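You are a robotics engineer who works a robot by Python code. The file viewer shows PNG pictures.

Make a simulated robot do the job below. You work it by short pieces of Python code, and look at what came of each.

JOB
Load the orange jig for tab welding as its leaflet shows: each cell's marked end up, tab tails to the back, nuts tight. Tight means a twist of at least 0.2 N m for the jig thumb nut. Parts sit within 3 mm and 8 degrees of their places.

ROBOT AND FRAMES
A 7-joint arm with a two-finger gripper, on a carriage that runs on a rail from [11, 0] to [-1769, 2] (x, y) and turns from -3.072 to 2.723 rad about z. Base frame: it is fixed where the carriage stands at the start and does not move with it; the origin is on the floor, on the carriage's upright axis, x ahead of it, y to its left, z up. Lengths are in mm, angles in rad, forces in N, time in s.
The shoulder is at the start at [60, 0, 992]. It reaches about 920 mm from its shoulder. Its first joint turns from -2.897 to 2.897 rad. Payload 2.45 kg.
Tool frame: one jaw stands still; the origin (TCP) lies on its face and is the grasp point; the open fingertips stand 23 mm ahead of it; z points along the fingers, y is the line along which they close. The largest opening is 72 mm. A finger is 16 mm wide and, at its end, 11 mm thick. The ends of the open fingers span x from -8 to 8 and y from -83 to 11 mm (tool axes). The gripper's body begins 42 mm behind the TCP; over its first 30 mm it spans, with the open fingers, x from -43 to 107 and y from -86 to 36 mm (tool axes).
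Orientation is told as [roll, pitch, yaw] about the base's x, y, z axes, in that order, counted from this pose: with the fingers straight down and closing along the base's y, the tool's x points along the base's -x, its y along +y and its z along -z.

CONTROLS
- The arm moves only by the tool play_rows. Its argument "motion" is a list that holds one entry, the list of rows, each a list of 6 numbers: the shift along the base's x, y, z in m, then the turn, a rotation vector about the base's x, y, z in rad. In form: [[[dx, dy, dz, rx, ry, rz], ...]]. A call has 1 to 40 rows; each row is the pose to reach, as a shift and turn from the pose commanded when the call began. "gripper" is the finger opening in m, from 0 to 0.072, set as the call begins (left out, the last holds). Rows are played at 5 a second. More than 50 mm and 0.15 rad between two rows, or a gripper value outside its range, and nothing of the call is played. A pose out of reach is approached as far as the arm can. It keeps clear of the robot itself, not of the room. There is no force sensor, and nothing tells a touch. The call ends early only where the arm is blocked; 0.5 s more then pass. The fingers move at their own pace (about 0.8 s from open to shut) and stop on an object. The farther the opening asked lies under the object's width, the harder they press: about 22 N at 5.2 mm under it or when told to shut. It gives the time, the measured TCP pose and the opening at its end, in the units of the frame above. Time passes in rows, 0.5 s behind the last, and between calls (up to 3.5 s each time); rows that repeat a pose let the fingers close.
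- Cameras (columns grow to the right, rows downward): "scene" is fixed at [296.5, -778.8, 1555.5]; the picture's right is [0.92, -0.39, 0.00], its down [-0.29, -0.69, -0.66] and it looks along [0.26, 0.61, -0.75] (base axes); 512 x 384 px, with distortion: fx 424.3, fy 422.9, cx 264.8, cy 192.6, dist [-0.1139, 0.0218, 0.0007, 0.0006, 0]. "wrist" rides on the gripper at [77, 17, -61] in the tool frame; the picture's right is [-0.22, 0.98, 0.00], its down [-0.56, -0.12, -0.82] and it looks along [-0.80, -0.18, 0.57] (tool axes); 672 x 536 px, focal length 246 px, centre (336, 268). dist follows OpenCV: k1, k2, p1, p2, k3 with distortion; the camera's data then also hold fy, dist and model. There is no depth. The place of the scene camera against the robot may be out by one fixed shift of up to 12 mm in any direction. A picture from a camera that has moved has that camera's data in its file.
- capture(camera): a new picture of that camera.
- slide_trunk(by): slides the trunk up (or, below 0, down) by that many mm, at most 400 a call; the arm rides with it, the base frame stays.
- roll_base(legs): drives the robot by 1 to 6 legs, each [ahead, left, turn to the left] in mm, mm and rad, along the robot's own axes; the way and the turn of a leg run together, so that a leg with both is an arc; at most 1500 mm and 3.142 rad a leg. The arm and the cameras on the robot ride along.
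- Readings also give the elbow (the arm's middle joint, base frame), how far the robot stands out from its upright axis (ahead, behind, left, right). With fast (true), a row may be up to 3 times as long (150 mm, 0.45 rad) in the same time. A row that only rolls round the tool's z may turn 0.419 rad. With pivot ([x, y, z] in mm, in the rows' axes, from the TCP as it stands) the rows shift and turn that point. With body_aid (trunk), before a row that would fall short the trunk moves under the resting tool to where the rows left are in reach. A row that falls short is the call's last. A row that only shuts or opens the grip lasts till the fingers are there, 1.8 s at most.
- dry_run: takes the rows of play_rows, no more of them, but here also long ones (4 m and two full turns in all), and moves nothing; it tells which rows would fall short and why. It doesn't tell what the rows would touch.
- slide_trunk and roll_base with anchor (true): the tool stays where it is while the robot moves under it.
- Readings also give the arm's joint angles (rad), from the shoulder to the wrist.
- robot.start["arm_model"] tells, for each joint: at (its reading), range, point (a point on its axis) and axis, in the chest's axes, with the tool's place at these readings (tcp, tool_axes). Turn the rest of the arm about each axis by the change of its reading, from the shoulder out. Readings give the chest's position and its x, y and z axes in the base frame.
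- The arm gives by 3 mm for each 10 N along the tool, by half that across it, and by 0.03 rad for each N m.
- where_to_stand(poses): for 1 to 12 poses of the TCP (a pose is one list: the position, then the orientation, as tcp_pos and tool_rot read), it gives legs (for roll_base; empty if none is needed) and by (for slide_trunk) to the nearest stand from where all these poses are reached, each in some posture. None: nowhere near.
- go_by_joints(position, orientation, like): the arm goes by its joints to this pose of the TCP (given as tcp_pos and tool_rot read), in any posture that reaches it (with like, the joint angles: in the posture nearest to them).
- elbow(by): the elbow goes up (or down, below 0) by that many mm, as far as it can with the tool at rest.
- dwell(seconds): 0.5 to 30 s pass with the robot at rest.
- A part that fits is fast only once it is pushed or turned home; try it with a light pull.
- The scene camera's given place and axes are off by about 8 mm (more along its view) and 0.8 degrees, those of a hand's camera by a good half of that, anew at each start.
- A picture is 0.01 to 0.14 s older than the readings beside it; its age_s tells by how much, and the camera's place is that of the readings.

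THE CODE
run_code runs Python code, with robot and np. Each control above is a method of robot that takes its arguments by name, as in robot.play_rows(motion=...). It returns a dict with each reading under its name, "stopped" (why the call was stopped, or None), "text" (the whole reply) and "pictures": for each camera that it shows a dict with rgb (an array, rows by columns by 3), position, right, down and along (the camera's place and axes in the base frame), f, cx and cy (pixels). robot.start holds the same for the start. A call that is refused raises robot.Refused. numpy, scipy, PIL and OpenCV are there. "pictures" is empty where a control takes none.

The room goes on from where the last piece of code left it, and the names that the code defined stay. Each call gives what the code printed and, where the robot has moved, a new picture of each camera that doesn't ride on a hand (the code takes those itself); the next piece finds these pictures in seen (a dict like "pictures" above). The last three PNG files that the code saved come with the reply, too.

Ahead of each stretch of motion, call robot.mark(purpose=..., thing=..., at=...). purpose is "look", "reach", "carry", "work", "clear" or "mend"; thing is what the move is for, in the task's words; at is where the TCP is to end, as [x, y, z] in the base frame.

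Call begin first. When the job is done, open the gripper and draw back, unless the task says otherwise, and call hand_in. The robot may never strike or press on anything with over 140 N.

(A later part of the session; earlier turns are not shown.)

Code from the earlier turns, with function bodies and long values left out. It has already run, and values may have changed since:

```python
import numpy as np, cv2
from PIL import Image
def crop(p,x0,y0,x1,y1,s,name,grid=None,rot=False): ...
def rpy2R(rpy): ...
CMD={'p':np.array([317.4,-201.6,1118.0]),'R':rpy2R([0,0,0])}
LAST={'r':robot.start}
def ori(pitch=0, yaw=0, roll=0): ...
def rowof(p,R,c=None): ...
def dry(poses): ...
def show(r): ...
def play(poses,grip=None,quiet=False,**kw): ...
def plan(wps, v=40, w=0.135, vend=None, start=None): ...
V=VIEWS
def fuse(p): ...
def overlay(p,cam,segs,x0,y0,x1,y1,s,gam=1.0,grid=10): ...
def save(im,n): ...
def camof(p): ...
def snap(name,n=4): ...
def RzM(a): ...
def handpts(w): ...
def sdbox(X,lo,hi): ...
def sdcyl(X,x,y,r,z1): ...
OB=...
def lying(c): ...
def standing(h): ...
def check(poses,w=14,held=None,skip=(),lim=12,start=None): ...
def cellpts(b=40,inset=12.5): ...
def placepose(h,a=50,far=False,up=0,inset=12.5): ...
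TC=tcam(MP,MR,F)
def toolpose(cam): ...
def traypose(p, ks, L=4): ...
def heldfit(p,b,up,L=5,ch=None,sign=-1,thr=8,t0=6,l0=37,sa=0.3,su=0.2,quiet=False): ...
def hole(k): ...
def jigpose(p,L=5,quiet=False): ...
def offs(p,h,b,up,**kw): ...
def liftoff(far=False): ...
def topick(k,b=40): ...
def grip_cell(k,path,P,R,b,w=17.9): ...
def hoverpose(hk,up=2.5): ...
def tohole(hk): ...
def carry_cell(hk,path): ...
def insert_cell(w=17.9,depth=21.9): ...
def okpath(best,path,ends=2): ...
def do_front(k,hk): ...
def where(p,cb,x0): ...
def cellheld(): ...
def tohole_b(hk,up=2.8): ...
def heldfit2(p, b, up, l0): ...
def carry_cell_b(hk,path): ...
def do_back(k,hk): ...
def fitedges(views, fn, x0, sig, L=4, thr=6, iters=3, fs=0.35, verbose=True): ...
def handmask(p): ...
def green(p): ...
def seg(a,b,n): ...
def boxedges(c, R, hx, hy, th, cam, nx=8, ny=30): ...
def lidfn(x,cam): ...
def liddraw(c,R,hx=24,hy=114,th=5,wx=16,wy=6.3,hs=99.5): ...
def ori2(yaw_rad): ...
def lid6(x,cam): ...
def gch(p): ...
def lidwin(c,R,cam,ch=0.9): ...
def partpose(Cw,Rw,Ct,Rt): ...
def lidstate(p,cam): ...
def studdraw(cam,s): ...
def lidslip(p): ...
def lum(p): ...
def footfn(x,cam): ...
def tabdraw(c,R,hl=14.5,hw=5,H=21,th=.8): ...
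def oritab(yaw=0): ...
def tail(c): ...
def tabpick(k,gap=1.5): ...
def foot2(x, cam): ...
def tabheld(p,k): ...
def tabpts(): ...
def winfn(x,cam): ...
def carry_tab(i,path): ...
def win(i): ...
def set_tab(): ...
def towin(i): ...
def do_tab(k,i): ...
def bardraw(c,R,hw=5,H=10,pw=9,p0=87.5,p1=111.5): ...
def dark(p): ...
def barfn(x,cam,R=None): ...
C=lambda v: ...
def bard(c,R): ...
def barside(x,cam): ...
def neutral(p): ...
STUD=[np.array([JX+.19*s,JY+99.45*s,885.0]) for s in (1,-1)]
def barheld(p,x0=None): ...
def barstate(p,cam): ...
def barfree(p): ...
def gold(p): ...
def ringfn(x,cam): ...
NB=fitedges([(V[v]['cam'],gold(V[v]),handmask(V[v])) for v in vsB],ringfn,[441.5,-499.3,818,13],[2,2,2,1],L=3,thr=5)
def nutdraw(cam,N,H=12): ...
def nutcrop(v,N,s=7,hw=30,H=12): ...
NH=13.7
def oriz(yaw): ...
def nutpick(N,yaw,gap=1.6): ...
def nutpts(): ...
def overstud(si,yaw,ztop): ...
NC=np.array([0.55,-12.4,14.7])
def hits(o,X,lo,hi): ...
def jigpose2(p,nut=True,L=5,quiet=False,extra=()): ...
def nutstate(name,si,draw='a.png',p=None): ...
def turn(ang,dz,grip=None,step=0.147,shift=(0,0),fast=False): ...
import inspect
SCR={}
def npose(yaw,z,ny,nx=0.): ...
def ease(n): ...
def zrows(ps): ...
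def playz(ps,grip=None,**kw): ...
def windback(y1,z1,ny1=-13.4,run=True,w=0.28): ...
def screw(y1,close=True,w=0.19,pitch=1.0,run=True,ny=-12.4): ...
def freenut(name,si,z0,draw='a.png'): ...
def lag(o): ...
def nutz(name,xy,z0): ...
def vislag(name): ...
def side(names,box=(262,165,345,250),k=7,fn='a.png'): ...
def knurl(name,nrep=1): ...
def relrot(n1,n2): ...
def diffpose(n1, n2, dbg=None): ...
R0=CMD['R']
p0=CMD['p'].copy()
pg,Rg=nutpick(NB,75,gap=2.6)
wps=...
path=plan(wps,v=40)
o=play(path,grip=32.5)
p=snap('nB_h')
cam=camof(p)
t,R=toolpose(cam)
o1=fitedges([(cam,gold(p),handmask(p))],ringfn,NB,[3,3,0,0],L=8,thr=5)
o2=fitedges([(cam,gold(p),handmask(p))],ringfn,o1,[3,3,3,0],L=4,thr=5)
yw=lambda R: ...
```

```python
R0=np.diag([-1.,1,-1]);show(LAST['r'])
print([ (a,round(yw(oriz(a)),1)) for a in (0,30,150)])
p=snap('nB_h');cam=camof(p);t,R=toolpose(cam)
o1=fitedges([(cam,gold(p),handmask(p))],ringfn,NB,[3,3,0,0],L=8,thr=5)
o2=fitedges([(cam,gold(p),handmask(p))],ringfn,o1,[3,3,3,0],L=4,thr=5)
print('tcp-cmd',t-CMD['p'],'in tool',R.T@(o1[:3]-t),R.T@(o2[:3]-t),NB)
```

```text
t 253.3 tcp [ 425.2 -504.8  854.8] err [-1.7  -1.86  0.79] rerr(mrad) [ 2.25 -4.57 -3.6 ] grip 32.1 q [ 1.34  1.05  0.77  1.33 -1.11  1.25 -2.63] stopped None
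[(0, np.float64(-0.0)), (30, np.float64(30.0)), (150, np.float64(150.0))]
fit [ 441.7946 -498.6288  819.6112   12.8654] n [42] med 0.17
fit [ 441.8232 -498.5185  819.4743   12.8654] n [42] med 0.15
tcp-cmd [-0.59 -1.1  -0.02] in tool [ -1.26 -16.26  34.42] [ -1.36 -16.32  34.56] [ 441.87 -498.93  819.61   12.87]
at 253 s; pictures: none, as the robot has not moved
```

```python
Rb=CMD['R'];pb=CMD['p'].copy()
def rel(x,y,z): return pb+Rb@np.array([x,y,z]),Rb
robot.mark(purpose="reach", thing="jig thumb nut (second, on the blue plate)", at=[float(v) for v in rel(-1.2,-3.4,20)[0]])
o=play([rel(-.7,-.4,5),rel(-1.2,-.8,13),rel(-1.2,-1.2,18.5),rel(-1.2,-2.9,20)])
o=play([rel(-1.2,-3.5,20),rel(-1.2,-3.7,20)],grip=0)
p=snap('nB_g');cam=camof(p);t,R=toolpose(cam)
og=fitedges([(cam,gold(p),handmask(p))],ringfn,o1,[2,2,0,0],L=5,thr=5)
NCB=R.T@(og[:3]-t);print('NCB',NCB,'tcp-cmd',t-CMD['p'])
save(overlay(p,cam,nutdraw(cam,og,NH),200,120,420,300,5),'a.png')
```

```text
t 254.3 tcp [ 428.7 -501.2  835.9] err [-0.69 -0.17  1.89] rerr(mrad) [ 0.78 -2.9   3.4 ] grip 32.1 q [ 1.33  1.08  0.76  1.33 -1.12  1.21 -2.61] stopped None
t 255.1 tcp [ 429.7 -501.2  834.7] err [-0.46 -0.37  0.69] rerr(mrad) [ 0.78 -2.9   3.4 ] grip 24.2 q [ 1.33  1.08  0.76  1.33 -1.12  1.21 -2.6 ] stopped None
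fit [ 442.1754 -498.9653  819.6112   12.8654] n [22] med 0.16
NCB [  1.29 -12.23  14.88] tcp-cmd [-0.16 -0.08  0.46]
at 255 s; pictures: scene, a.png
```

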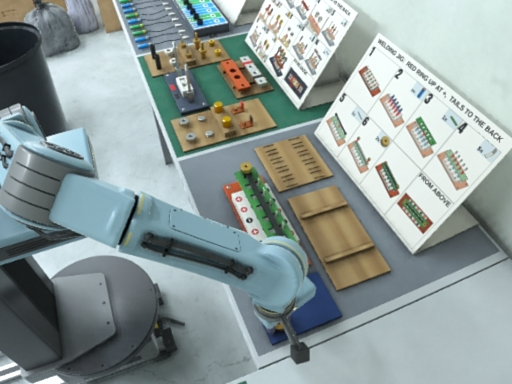

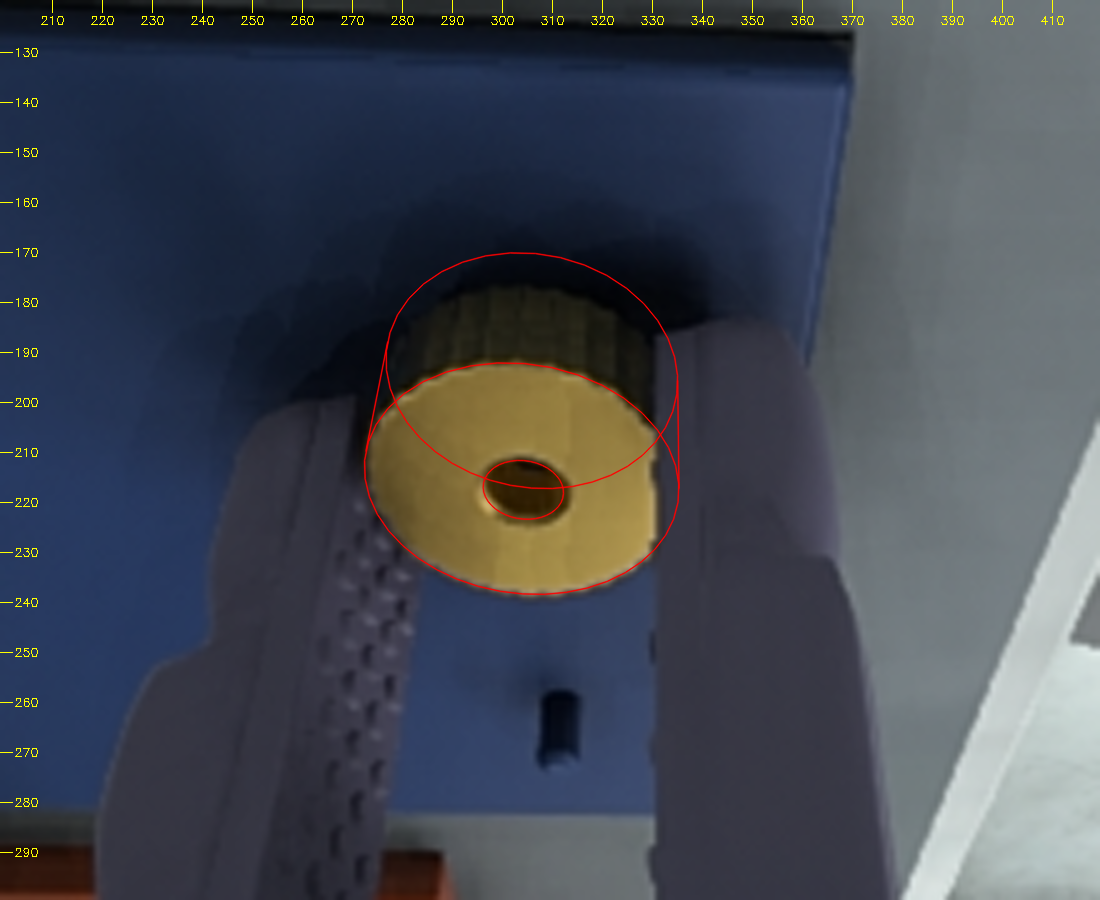

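```python
NCA=NC.copy();NC=np.array([1.25,-12.3,14.85])
OB.pop('nutB',None);OB['nutA']=lambda X:sdcyl(X,STUD[0][0],STUD[0][1],13,888.8)
ph,Rh=overstud(1,132,902.2);ph=ph+[0,0.3,-0.4]
pc=CMD['p'].copy()
wps=[(pc+[0,0,16],Rb),(pc+[4,7,50],oriz(109)),(np.array([462,-445,928.]),oriz(118)),(ph+[-3,-6,16],oriz(131)),(ph,Rh)]
path=plan(wps,v=26);check(path,24.2,held=nutpts());d=robot.dry_run(motion=[[rowof(a,b) for a,b in path]]);print(d['text'])
print(np.round([a for a,_ in path],1))
```

```text
rows 10 near: {'held/blue': (4.1, 1), 'held/stud2': (4.1, 10), 'fixed/blue': (9.7, 1), 'moving/blue': (9.7, 1), 'held/table': (9.7, 1), 'moving/stud2': (11.6, 10), 'fixed/stud2': (11.9, 10)}
every row is in reach
[[ 430.2 -500.8  846.9]
 [ 431.8 -497.9  870.9]
 [ 436.1 -490.5  891. ]
 [ 444.3 -476.2  909.5]
 [ 454.9 -457.5  923.6]
 [ 465.7 -438.5  928.9]
 [ 478.8 -415.6  931.1]
 [ 491.2 -393.7  932.4]
 [ 498.4 -380.1  929. ]
 [ 500.  -376.9  916.6]]
at 255 s; pictures: scene
```

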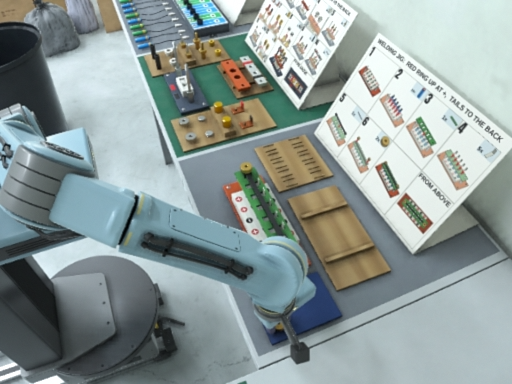

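```python
path=[(pc+[0,0,5],Rb),(pc+[0,0,16],Rb)]+path[1:-1]+[(ph+[-.2,-.4,4],Rh),(ph,Rh)]
robot.mark(purpose="carry", thing="jig thumb nut (second)", at=[float(v) for v in ph-[0,0,10]])
o=play(path);print(o['text'])
nutstate('nB_hov',1)
save(crop(V['nB_hov'],230,120,380,270,7),'b.png') if False else side(['nB_hov'],box=(235,125,375,260),k=8,fn='b.png')
```

```text
t 258.0 tcp [ 499.4 -377.   916.6] err [-0.61 -0.07 -0.05] rerr(mrad) [-0.67  0.74  1.17] grip 24.2 q [ 1.21  0.91  0.89  1.5  -1.11  1.29 -2.83] stopped None
t: 258.0
tcp_pos: [499.4, -377.0, 916.6]
tool_rot: [0.001, 0.0, 2.305]
grip_width: 24.2
joint angles: [1.21, 0.908, 0.885, 1.501, -1.115, 1.293, -2.827]
elbow: [205.3, -300.6, 1221.8]
joints allow a turn about the tool's z of: [6.283, -0.175]
trunk travel left (down, up): [-475.0, 115.0]
robot x, y, heading: [1.5, -1.8, 0.0]
stands out: [572.0, 1979.0, 218.0, 476.0]
chest position: [0.1, -0.7, 989.8]
chest axes: [[1.0, 0.0, 0.0], [0.0, 1.0, 0.0], [0.0, 0.0, 1.0]]
jig2: shift [0.16 0.21 1.74] rot [-6.11 -0.28 -3.19] bias [0.05 0.41] n [168, 69] med 0.13
nut top z 903.61 bottom-stud [-0.2  -0.04  4.91] in-hand shift [-0.25  0.03] tilt [-0.09 -6.57] tcp-cmd [-0.22 -0.12  1.86]
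at 258 s; pictures: scene, a.png, b.png
```

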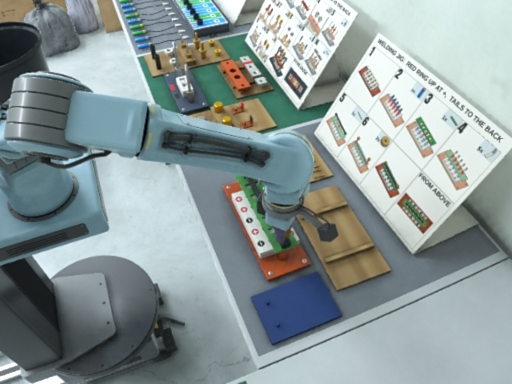

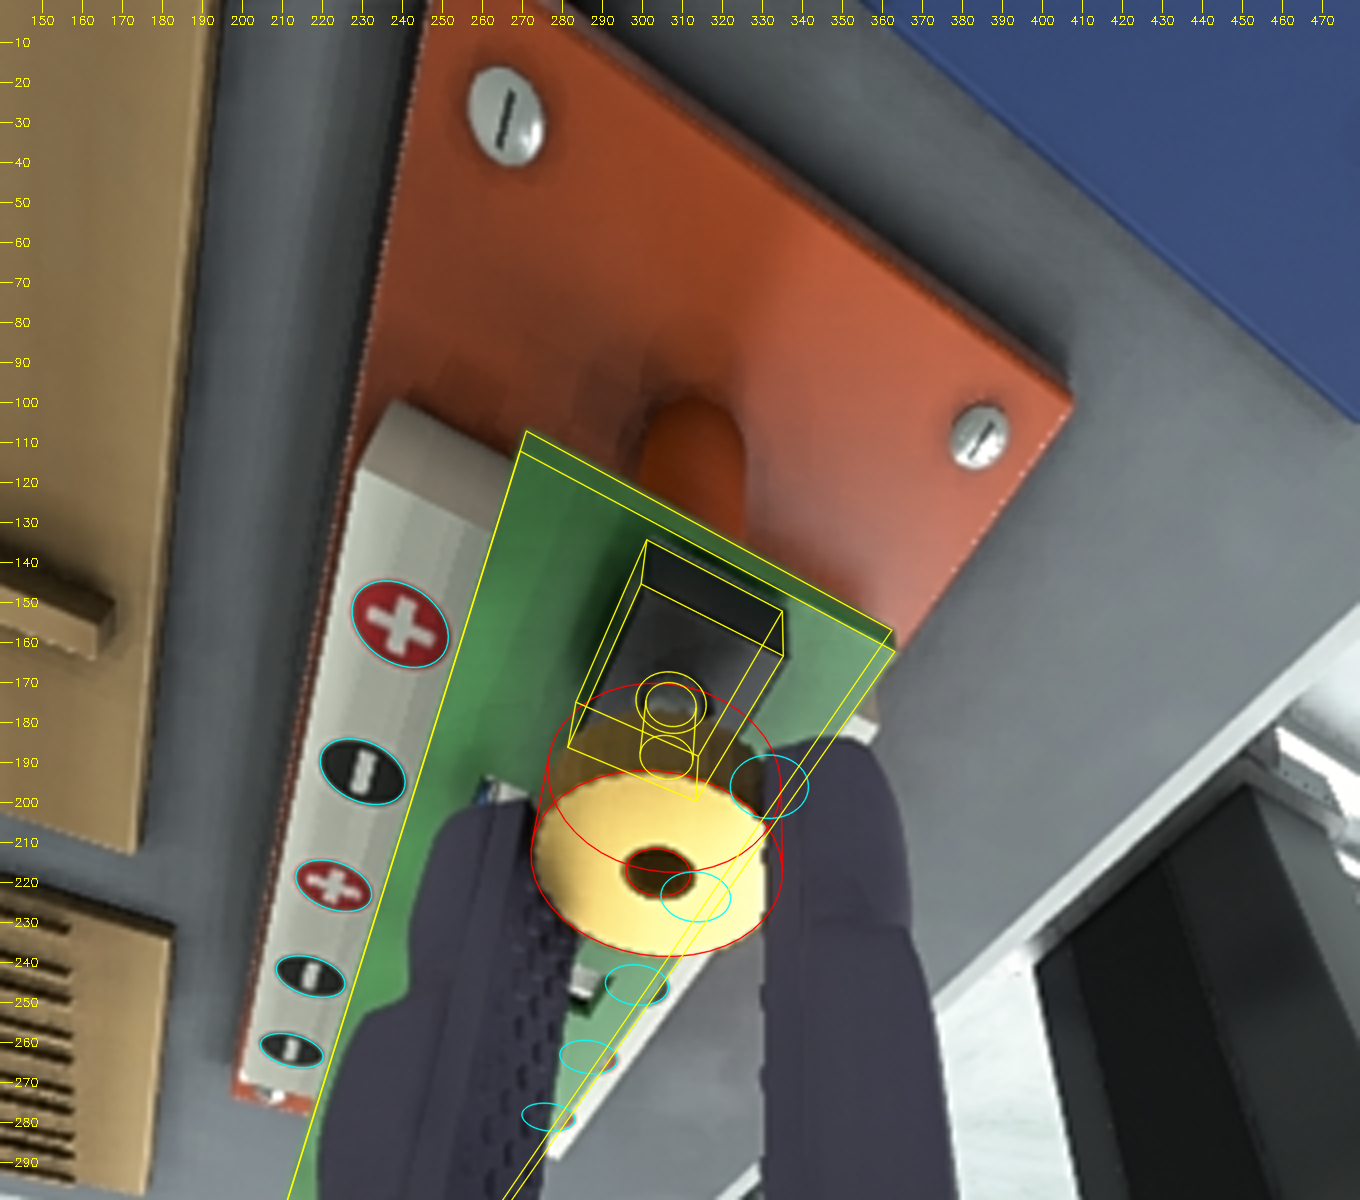

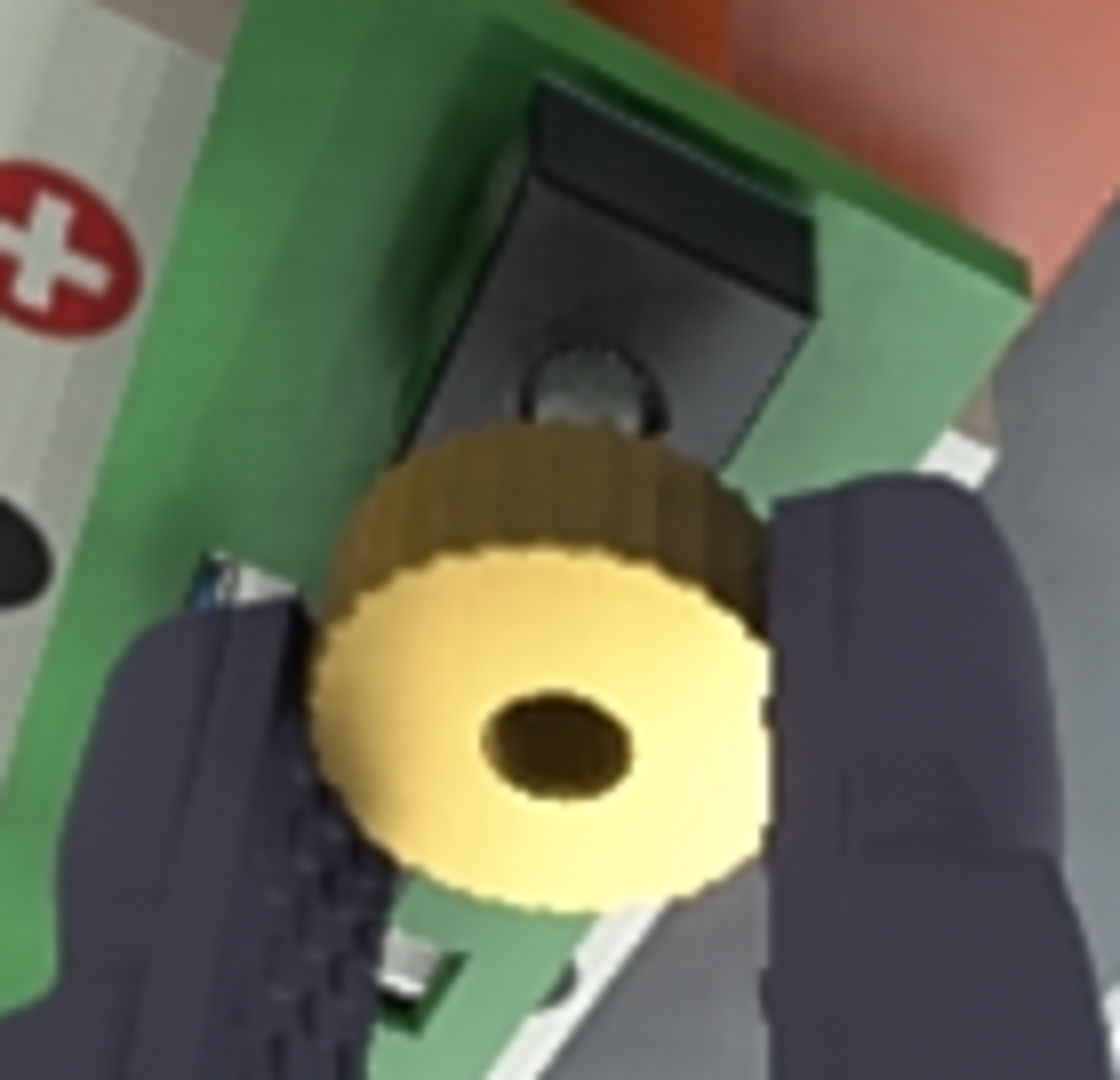

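```python
NC=np.array([1.0,-12.3,14.85])
pz=CMD['p'].copy()+[0.3,-0.1,0];Rh=CMD['R']
robot.mark(purpose="carry", thing="jig thumb nut (second)", at=[float(pz[0]),float(pz[1]),906.])
o=play([(np.r_[pz[:2],z],Rh) for z in (915.3,913.5,911.7,909.9,908.2,906.8,905.8)])
nutstate('nB_on',1)
```

```text
t 259.7 tcp [ 500.4 -377.7  908.7] err [ 0.09 -0.67  2.9 ] rerr(mrad) [-0.67  0.74  2.17] grip 24.2 q [ 1.22  0.93  0.9   1.51 -1.14  1.29 -2.81] stopped None
jig2: shift [-0.01 -0.25  3.06] rot [-12.35  -0.11  -3.9 ] bias [0.1  0.19] n [167, 63] med 0.14
nut top z 895.13 bottom-stud [-0.08 -0.81 -3.57] in-hand shift [0.12 0.03] tilt [ -0.33 -12.97] tcp-cmd [-0.23 -0.79  4.27]
at 260 s; pictures: scene, a.png
```

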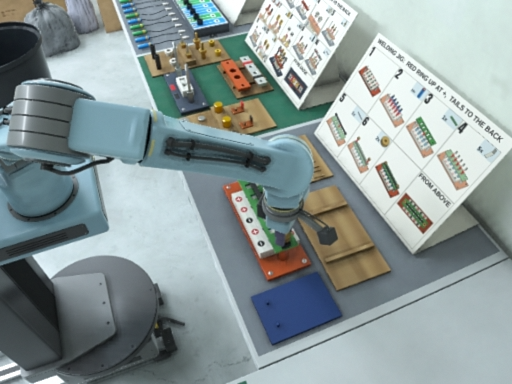

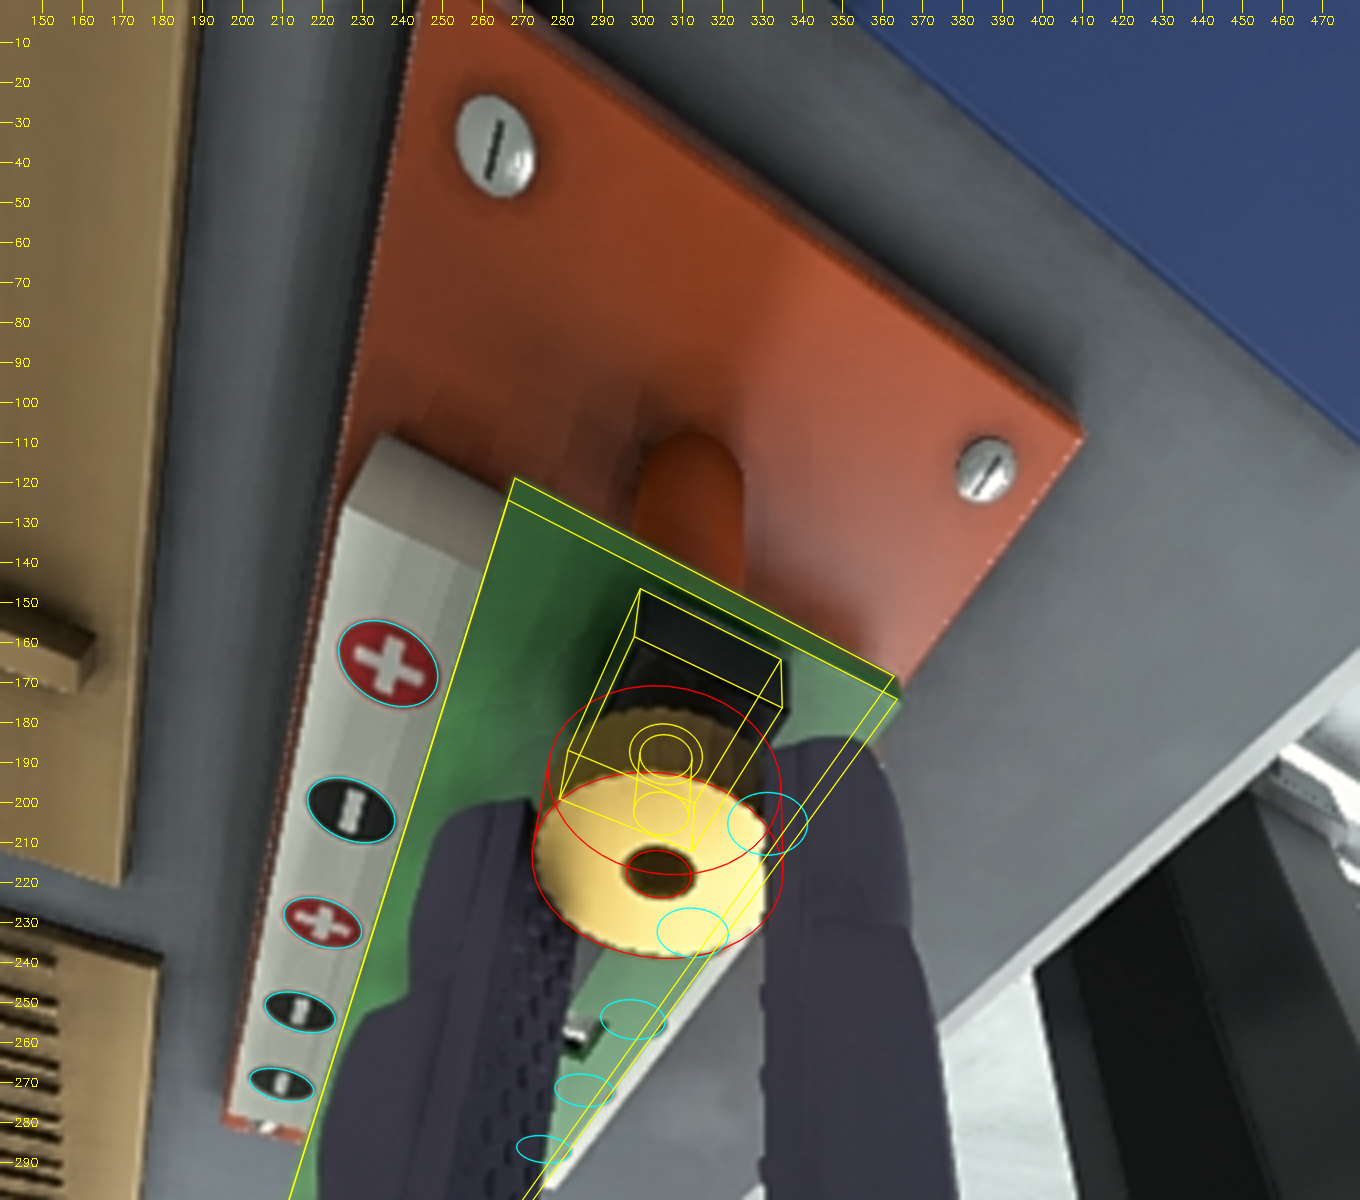

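```python
def screw(y1,close=True,w=0.19,pitch=1.0,run=True,ny=-12.4,nx=0.):
    y0=SCR['yaw'];z0=CMD['p'][2];R=CMD['R']
    a=np.radians(abs(y1-y0));n=int(np.ceil(a/w))+(3 if a>1.2 else 1)
    ps=[(CMD['p'].copy(),R),npose(y0,z0,ny,nx)] if close else []
    for s in ease(n): ps.append(npose(y0+(y1-y0)*s,z0-pitch*a*s/2/np.pi,ny,nx))
    assert len(ps)<=40,len(ps)
    if not run: return ps
    o=playz(ps,grip=0 if close else None,**({'fast':True} if w>0.147 else {}));SCR['yaw']=y1;return o
SCR['C']=(CMD['p']+CMD['R']@NC)[:2];SCR['yaw']=132;print(SCR['C'],STUD[1],yw(CMD['R']))
kw=dict(close=False,w=0.172,pitch=0.6,ny=-12.3,nx=1.0)
ps=screw(-228,run=False,**kw);print(len(ps));d=robot.dry_run(motion=[zrows(ps)]);print(d['text'])
bb=check(ps,24.2)
if 'every row' in d['text'] and min(v[0] for v in bb.values())>3:
    robot.mark(purpose="work", thing="jig thumb nut (second stud)", at=[float(v) for v in ps[-1][0]])
    o=screw(-228,**kw);print(o['text'])
    nutstate('nB_s1',1)
    diffpose('nB_on','nB_s1')
```

```text
[ 510.12 -369.54] [ 509.99 -369.93  885.  ] 132.0
40
every row is in reach
rows 40 near: {'fixed/bar': (7.2, 40), 'moving/bar': (7.2, 40), 'moving/stud2': (8.4, 13), 'fixed/stud2': (8.8, 30), 'fixed/tail5': (9.3, 16), 'moving/tail5': (9.5, 40)}
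t 268.0 tcp [ 499.4 -377.6  908. ] err [-0.91 -0.57  2.8 ] rerr(mrad) [2.16 0.6  1.16] grip 24.2 q [ 0.44  0.79 -0.44  1.5   0.09  1.1   2.68] stopped None
t: 268.0
tcp_pos: [499.4, -377.6, 908.0]
tool_rot: [-0.001, -0.002, 2.305]
grip_width: 24.2
joint angles: [0.442, 0.791, -0.442, 1.504, 0.093, 1.098, 2.681]
elbow: [335.0, -146.3, 1251.9]
joints allow a turn about the tool's z of: [1.745, -6.283]
trunk travel left (down, up): [-475.0, 115.0]
robot x, y, heading: [1.5, -1.8, 0.0]
stands out: [572.0, 1979.0, 219.0, 476.0]
chest position: [-0.0, -0.7, 990.1]
chest axes: [[1.0, 0.0, 0.0002], [0.0, 1.0, 0.0], [-0.0002, 0.0, 1.0]]
jig2: shift [ 0.02 -0.75  2.52] rot [-10.66  -0.03  -2.94] bias [0.1  0.17] n [167, 63] med 0.14
nut top z 893.98 bottom-stud [-0.05 -0.78 -4.72] in-hand shift [ 0.1  -0.06] tilt [-0.62 -8.57] tcp-cmd [-0.19 -0.89  3.7 ]
n 369 med 0.12 shift(tool) [ 0.15 -0.02  0.81] rot(tool, mrad) [ 1.42 -3.53  0.07] F [-1.03  0.12 -2.71] M [-0.05  0.12 -0.  ] torque about nut -0.010
at 268 s; pictures: scene, a.png
```

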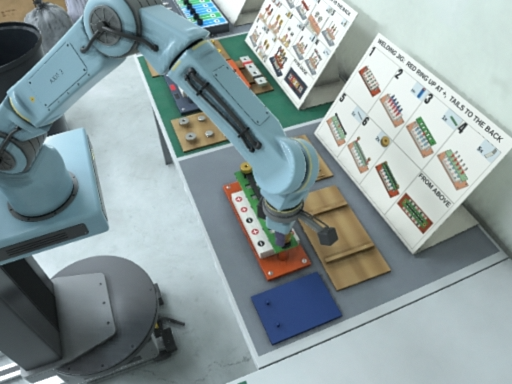

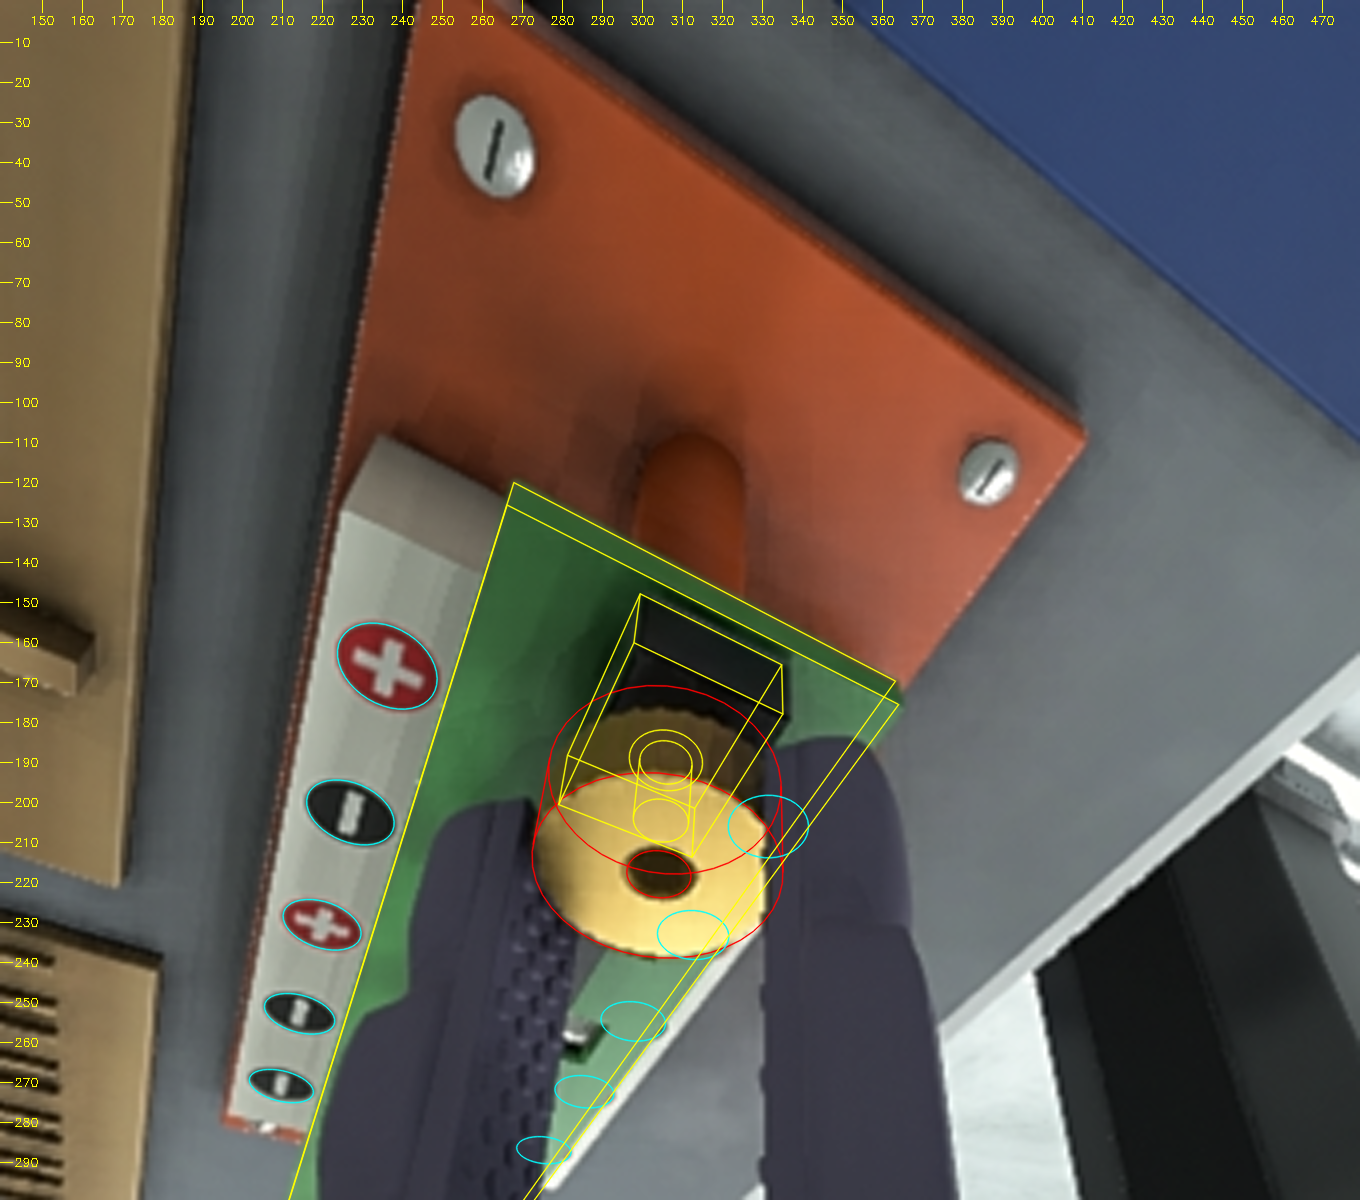

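```python
p=V['nB_s1'];t,R=toolpose(p['cam']);XY2=(t+R@NC)[:2];print(XY2)
print('on',nutz('nB_on',XY2,895),'s1',nutz('nB_s1',XY2,894))
ps=windback(132,906.4,run=False);d=robot.dry_run(motion=[zrows(ps)]);print(d['text'])
if 'every row' in d['text']:
    robot.mark(purpose="work", thing="jig thumb nut (second stud)", at=[float(v) for v in npose(-228,904.6,-12.4)[0]])
    for k,z in [(2,906.4),(3,905.6)]:
        o=windback(132,z)
        if o['stopped']: break
        zf=nutz('nB_r%d'%k,XY2,896-k);print('free z',zf)
        if abs(zf-(896-k))>1.2: break
        o=screw(-228);print('lag',lag(o),'z',nutz('nB_s%d'%k,XY2,895-k))
        if o['stopped'] or lag(o)>5: break
    side([n for n in ['nB_s1','nB_r2','nB_s2','nB_s3'] if n in V],box=(255,140,355,250),k=4)
```

```text
[ 509.95 -370.58]
on 894.9772572174077 s1 893.8166595717184
every row is in reach
t 274.3 tcp [ 499.4 -379.3  906.6] err [-0.76 -0.79  0.2 ] rerr(mrad) [-1.56 -2.75  3.17] grip 33.2 q [ 1.22  0.94  0.9   1.5  -1.15  1.28 -2.81] stopped None
jig2: shift [ 0.04 -0.06  1.98] rot [-18.78  -5.83   0.91] bias [ 0.11 -0.03] n [76, 95] med 0.14
free z 893.8905007056244
t 282.9 tcp [ 499.6 -378.2  906.8] err [-1.31 -0.36  1.4 ] rerr(mrad) [2.23 2.01 0.17] grip 24.0 q [ 0.46  0.79 -0.42  1.5   0.07  1.09  2.7 ] stopped None
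jig2: shift [ 0.24 -0.33  2.07] rot [-11.83  -0.1   -3.91] bias [0.1  0.11] n [151, 65] med 0.14
lag 0.16538736748472616 z 892.659896862063
t 289.2 tcp [ 499.5 -379.1  906.7] err [-0.66 -0.59  1.1 ] rerr(mrad) [-2.9  -1.26 -1.84] grip 32.9 q [ 1.22  0.94  0.9   1.51 -1.15  1.28 -2.8 ] stopped None
jig2: shift [0.12 0.14 2.14] rot [-21.09 -10.59  -0.53] bias [0.08 0.  ] n [75, 96] med 0.15
free z 892.9657556687981
t 297.8 tcp [ 500.3 -379.2  903.8] err [-0.61 -1.36 -0.8 ] rerr(mrad) [ 0.67 -0.74 -3.83] grip 23.9 q [ 0.46  0.79 -0.41  1.5   0.07  1.09  2.71] stopped None
jig2: shift [ 0.16 -0.44  2.18] rot [-9.72  0.12 -4.35] bias [0.09 0.13] n [149, 65] med 0.14
lag -3.8346126325148333 z 891.7080985165476
at 298 s; pictures: scene, a.png
```

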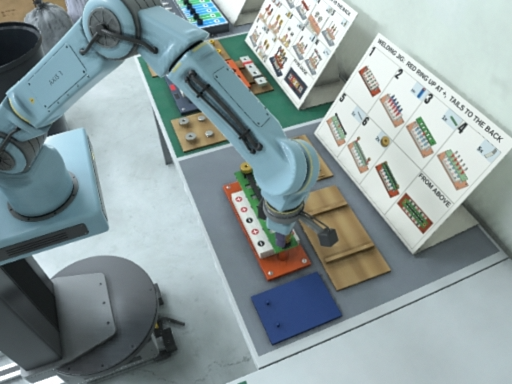

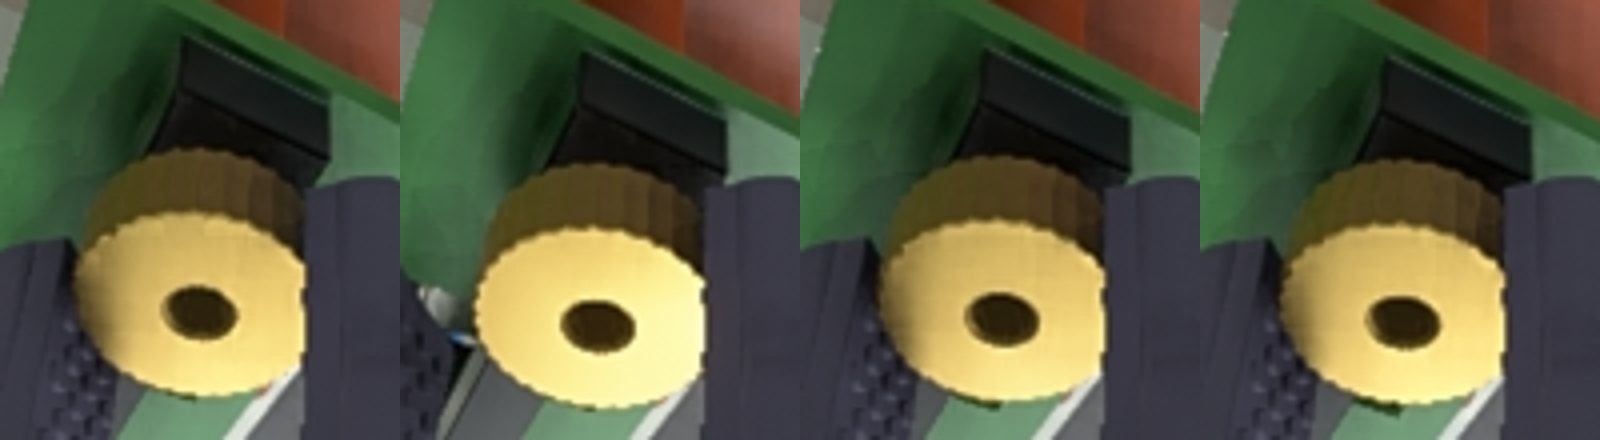

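```python
robot.mark(purpose="work", thing="jig thumb nut (second stud)", at=[float(v) for v in npose(-228,903.9,-12.4)[0]])
o=windback(132,904.9)
if not o['stopped']:
    print('free z',nutz('nB_r4',XY2,892))
    for i,y in enumerate([-48,-138,-228]):
        o=screw(y,close=(i==0),w=0.147);print('lag',lag(o))
        if lag(o)>4.5 or o['stopped']: break
    print(SCR['yaw'],'vis lag',vislag('nB_s4'))
    if SCR['yaw']==-228: print(nutz('nB_s4',XY2,891))
    side(['nB_s3','nB_s4'],box=(255,140,355,250),k=6)
```

```text
t 303.9 tcp [ 500.1 -379.4  904.3] err [-0.06 -0.89 -0.6 ] rerr(mrad) [-0.38  6.39  1.18] grip 32.7 q [ 1.22  0.94  0.91  1.5  -1.16  1.3  -2.8 ] stopped None
jig2: shift [0.53 0.25 3.04] rot [-18.1   -0.65  -2.01] bias [0.07 0.1 ] n [78, 97] med 0.15
free z 891.9646451151218
t 310.3 tcp [ 518.  -363.9  905. ] err [-1.34 -2.66  0.6 ] rerr(mrad) [-3.57 -0.51 -4.24] grip 24.1 q [ 0.91  0.79  0.39  1.49 -0.64  1.09  0.14] stopped None
lag -4.241959042721621
t 313.5 tcp [ 517.3 -379.3  904.6] err [-1.12 -0.55  0.45] rerr(mrad) [-0.52  3.57 -0.45] grip 24.1 q [ 0.7   0.78  0.01  1.44 -0.3   1.08  1.44] stopped None
lag -0.4456322478252339
t 316.7 tcp [ 499.8 -377.8  904.5] err [-1.11  0.04  0.6 ] rerr(mrad) [2.23 2.01 0.17] grip 24.1 q [ 0.47  0.79 -0.39  1.5   0.06  1.08  2.72] stopped None
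lag 0.16538736748472616
jig2: shift [ 0.27 -0.6   2.12] rot [-9.68  0.09 -1.5 ] bias [0.09 0.11] n [154, 65] med 0.15
-228 vis lag -2.533728545857484
890.7352898250947
at 317 s; pictures: scene, a.png
```

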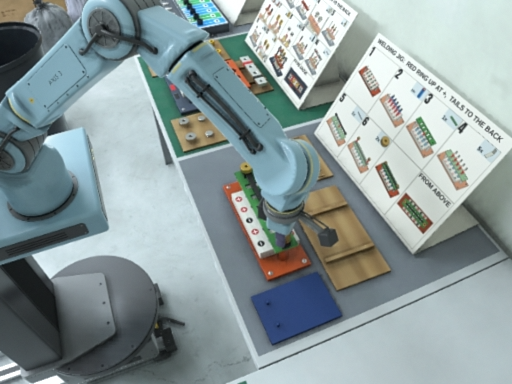

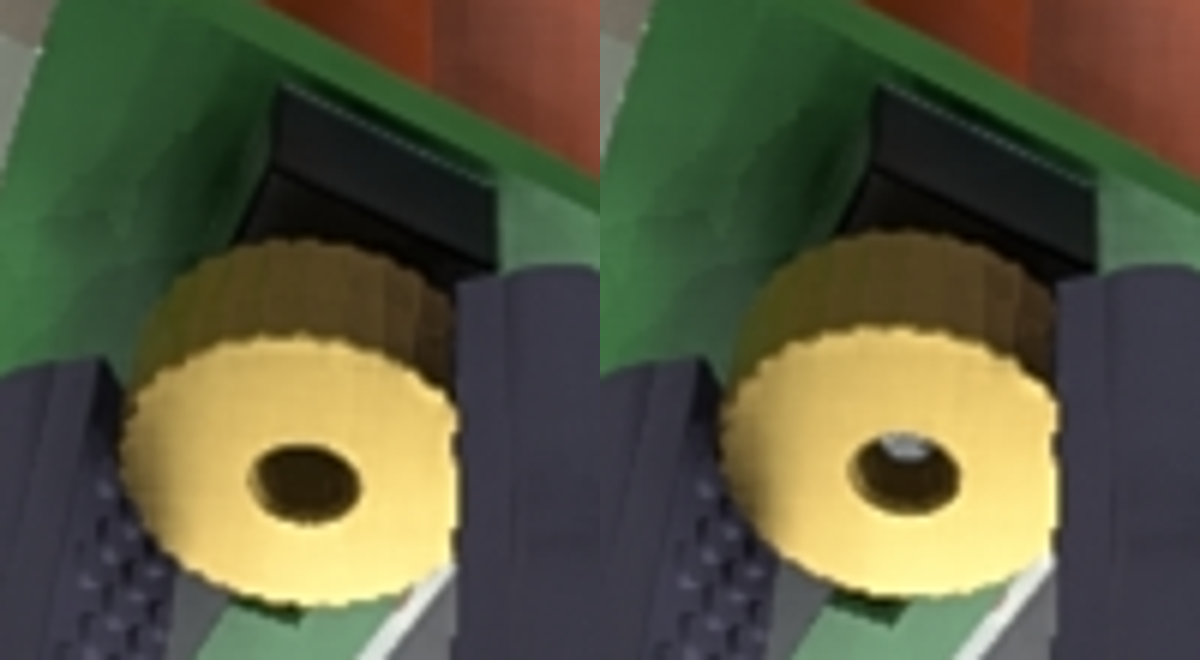

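```python
ps=screw(-308,close=False,w=0.12,run=False);d=robot.dry_run(motion=[zrows(ps)]);print(d['text'])
if 'every row' in d['text']:
    robot.mark(purpose="work", thing="jig thumb nut (second stud)", at=[float(v) for v in ps[-1][0]])
    o=screw(-308,close=False,w=0.12);print(o['text']);print('lag',lag(o),'vis',vislag('nB_s5'))
    ims=[]
    for n in ['nB_s4','nB_s5']:
        oo,th,zs,U=knurl(n);ims.append(np.clip(U*2,0,255).astype(np.uint8));print(oo)
    Image.fromarray(np.vstack(ims)).resize((960,600)).save('a.png')
```

```text
every row is in reach
t 320.2 tcp [ 501.  -362.2  905.2] err [ 0.65 -0.29  1.52] rerr(mrad) [-5.08 -4.91  5.43] grip 24.9 q [ 0.01  1.52 -1.77  1.55  0.74  2.21  3.01] stopped None
t: 320.2
tcp_pos: [501.0, -362.2, 905.2]
tool_rot: [-0.007, 0.001, 0.913]
grip_width: 24.9
joint angles: [0.014, 1.517, -1.775, 1.553, 0.738, 2.213, 3.007]
elbow: [466.2, -42.0, 1021.0]
joints allow a turn about the tool's z of: [0.349, -6.283]
trunk travel left (down, up): [-475.0, 115.0]
robot x, y, heading: [1.5, -1.8, 0.0]
stands out: [575.0, 1979.0, 219.0, 437.0]
chest position: [0.6, -0.6, 989.3]
chest axes: [[1.0, 0.0001, 0.0003], [-0.0001, 1.0, -0.0002], [-0.0003, 0.0002, 1.0]]
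jig2: shift [ 0.12  1.6  -0.09] rot [ 5.16 -9.8   4.37] bias [0.05 0.06] n [240, 128] med 0.09
lag 5.428788962948516 vis 7.354639224520018
[  0.3  -12.38  15.2   12.86]
[ -0.56 -12.21  15.2   12.86]
at 320 s; pictures: scene, a.png
```

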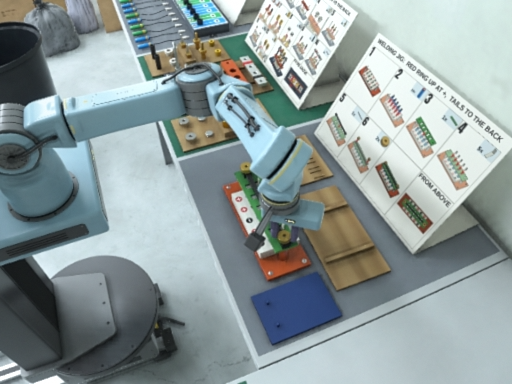

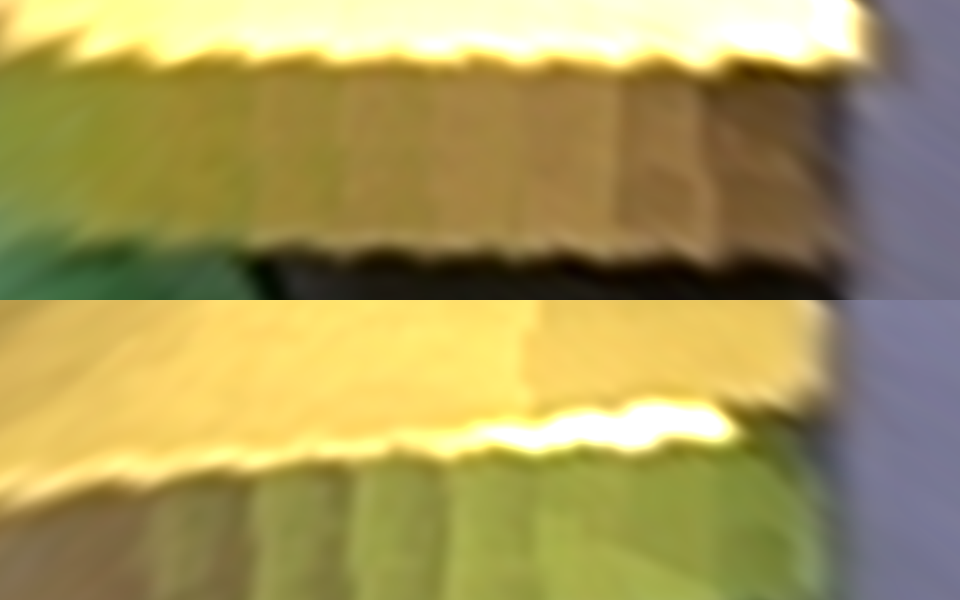

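```python
side(['nB_s4','nB_s5'],box=(245,130,365,260),k=6)
p=V['nB_s5']
for x0 in (0,3,5):
    print(fitedges([(TC,gold(p),handmask(p))],ringfn,np.r_[x0,-12.4,15.2,12.86],[2,1,0,0],L=5,thr=4))
Image.fromarray(p['rgb']).resize((1344,1072),Image.BICUBIC).save('b.png')
sc=robot.capture(camera='scene')['pictures']['scene']['rgb']
Image.fromarray(sc[0:300,60:400]).resize((1360,1200),Image.BICUBIC).save('c.png')
```

```text
fit [  3.2487 -11.9237  15.2     12.86  ] n [22] med 0.40
[  3.25 -11.92  15.2   12.86]
fit [  3.2416 -11.9279  15.2     12.86  ] n [22] med 0.28
[  3.24 -11.93  15.2   12.86]
fit [  3.2462 -11.9382  15.2     12.86  ] n [22] med 0.31
[  3.25 -11.94  15.2   12.86]
at 320 s; pictures: a.png, b.png, c.png
```

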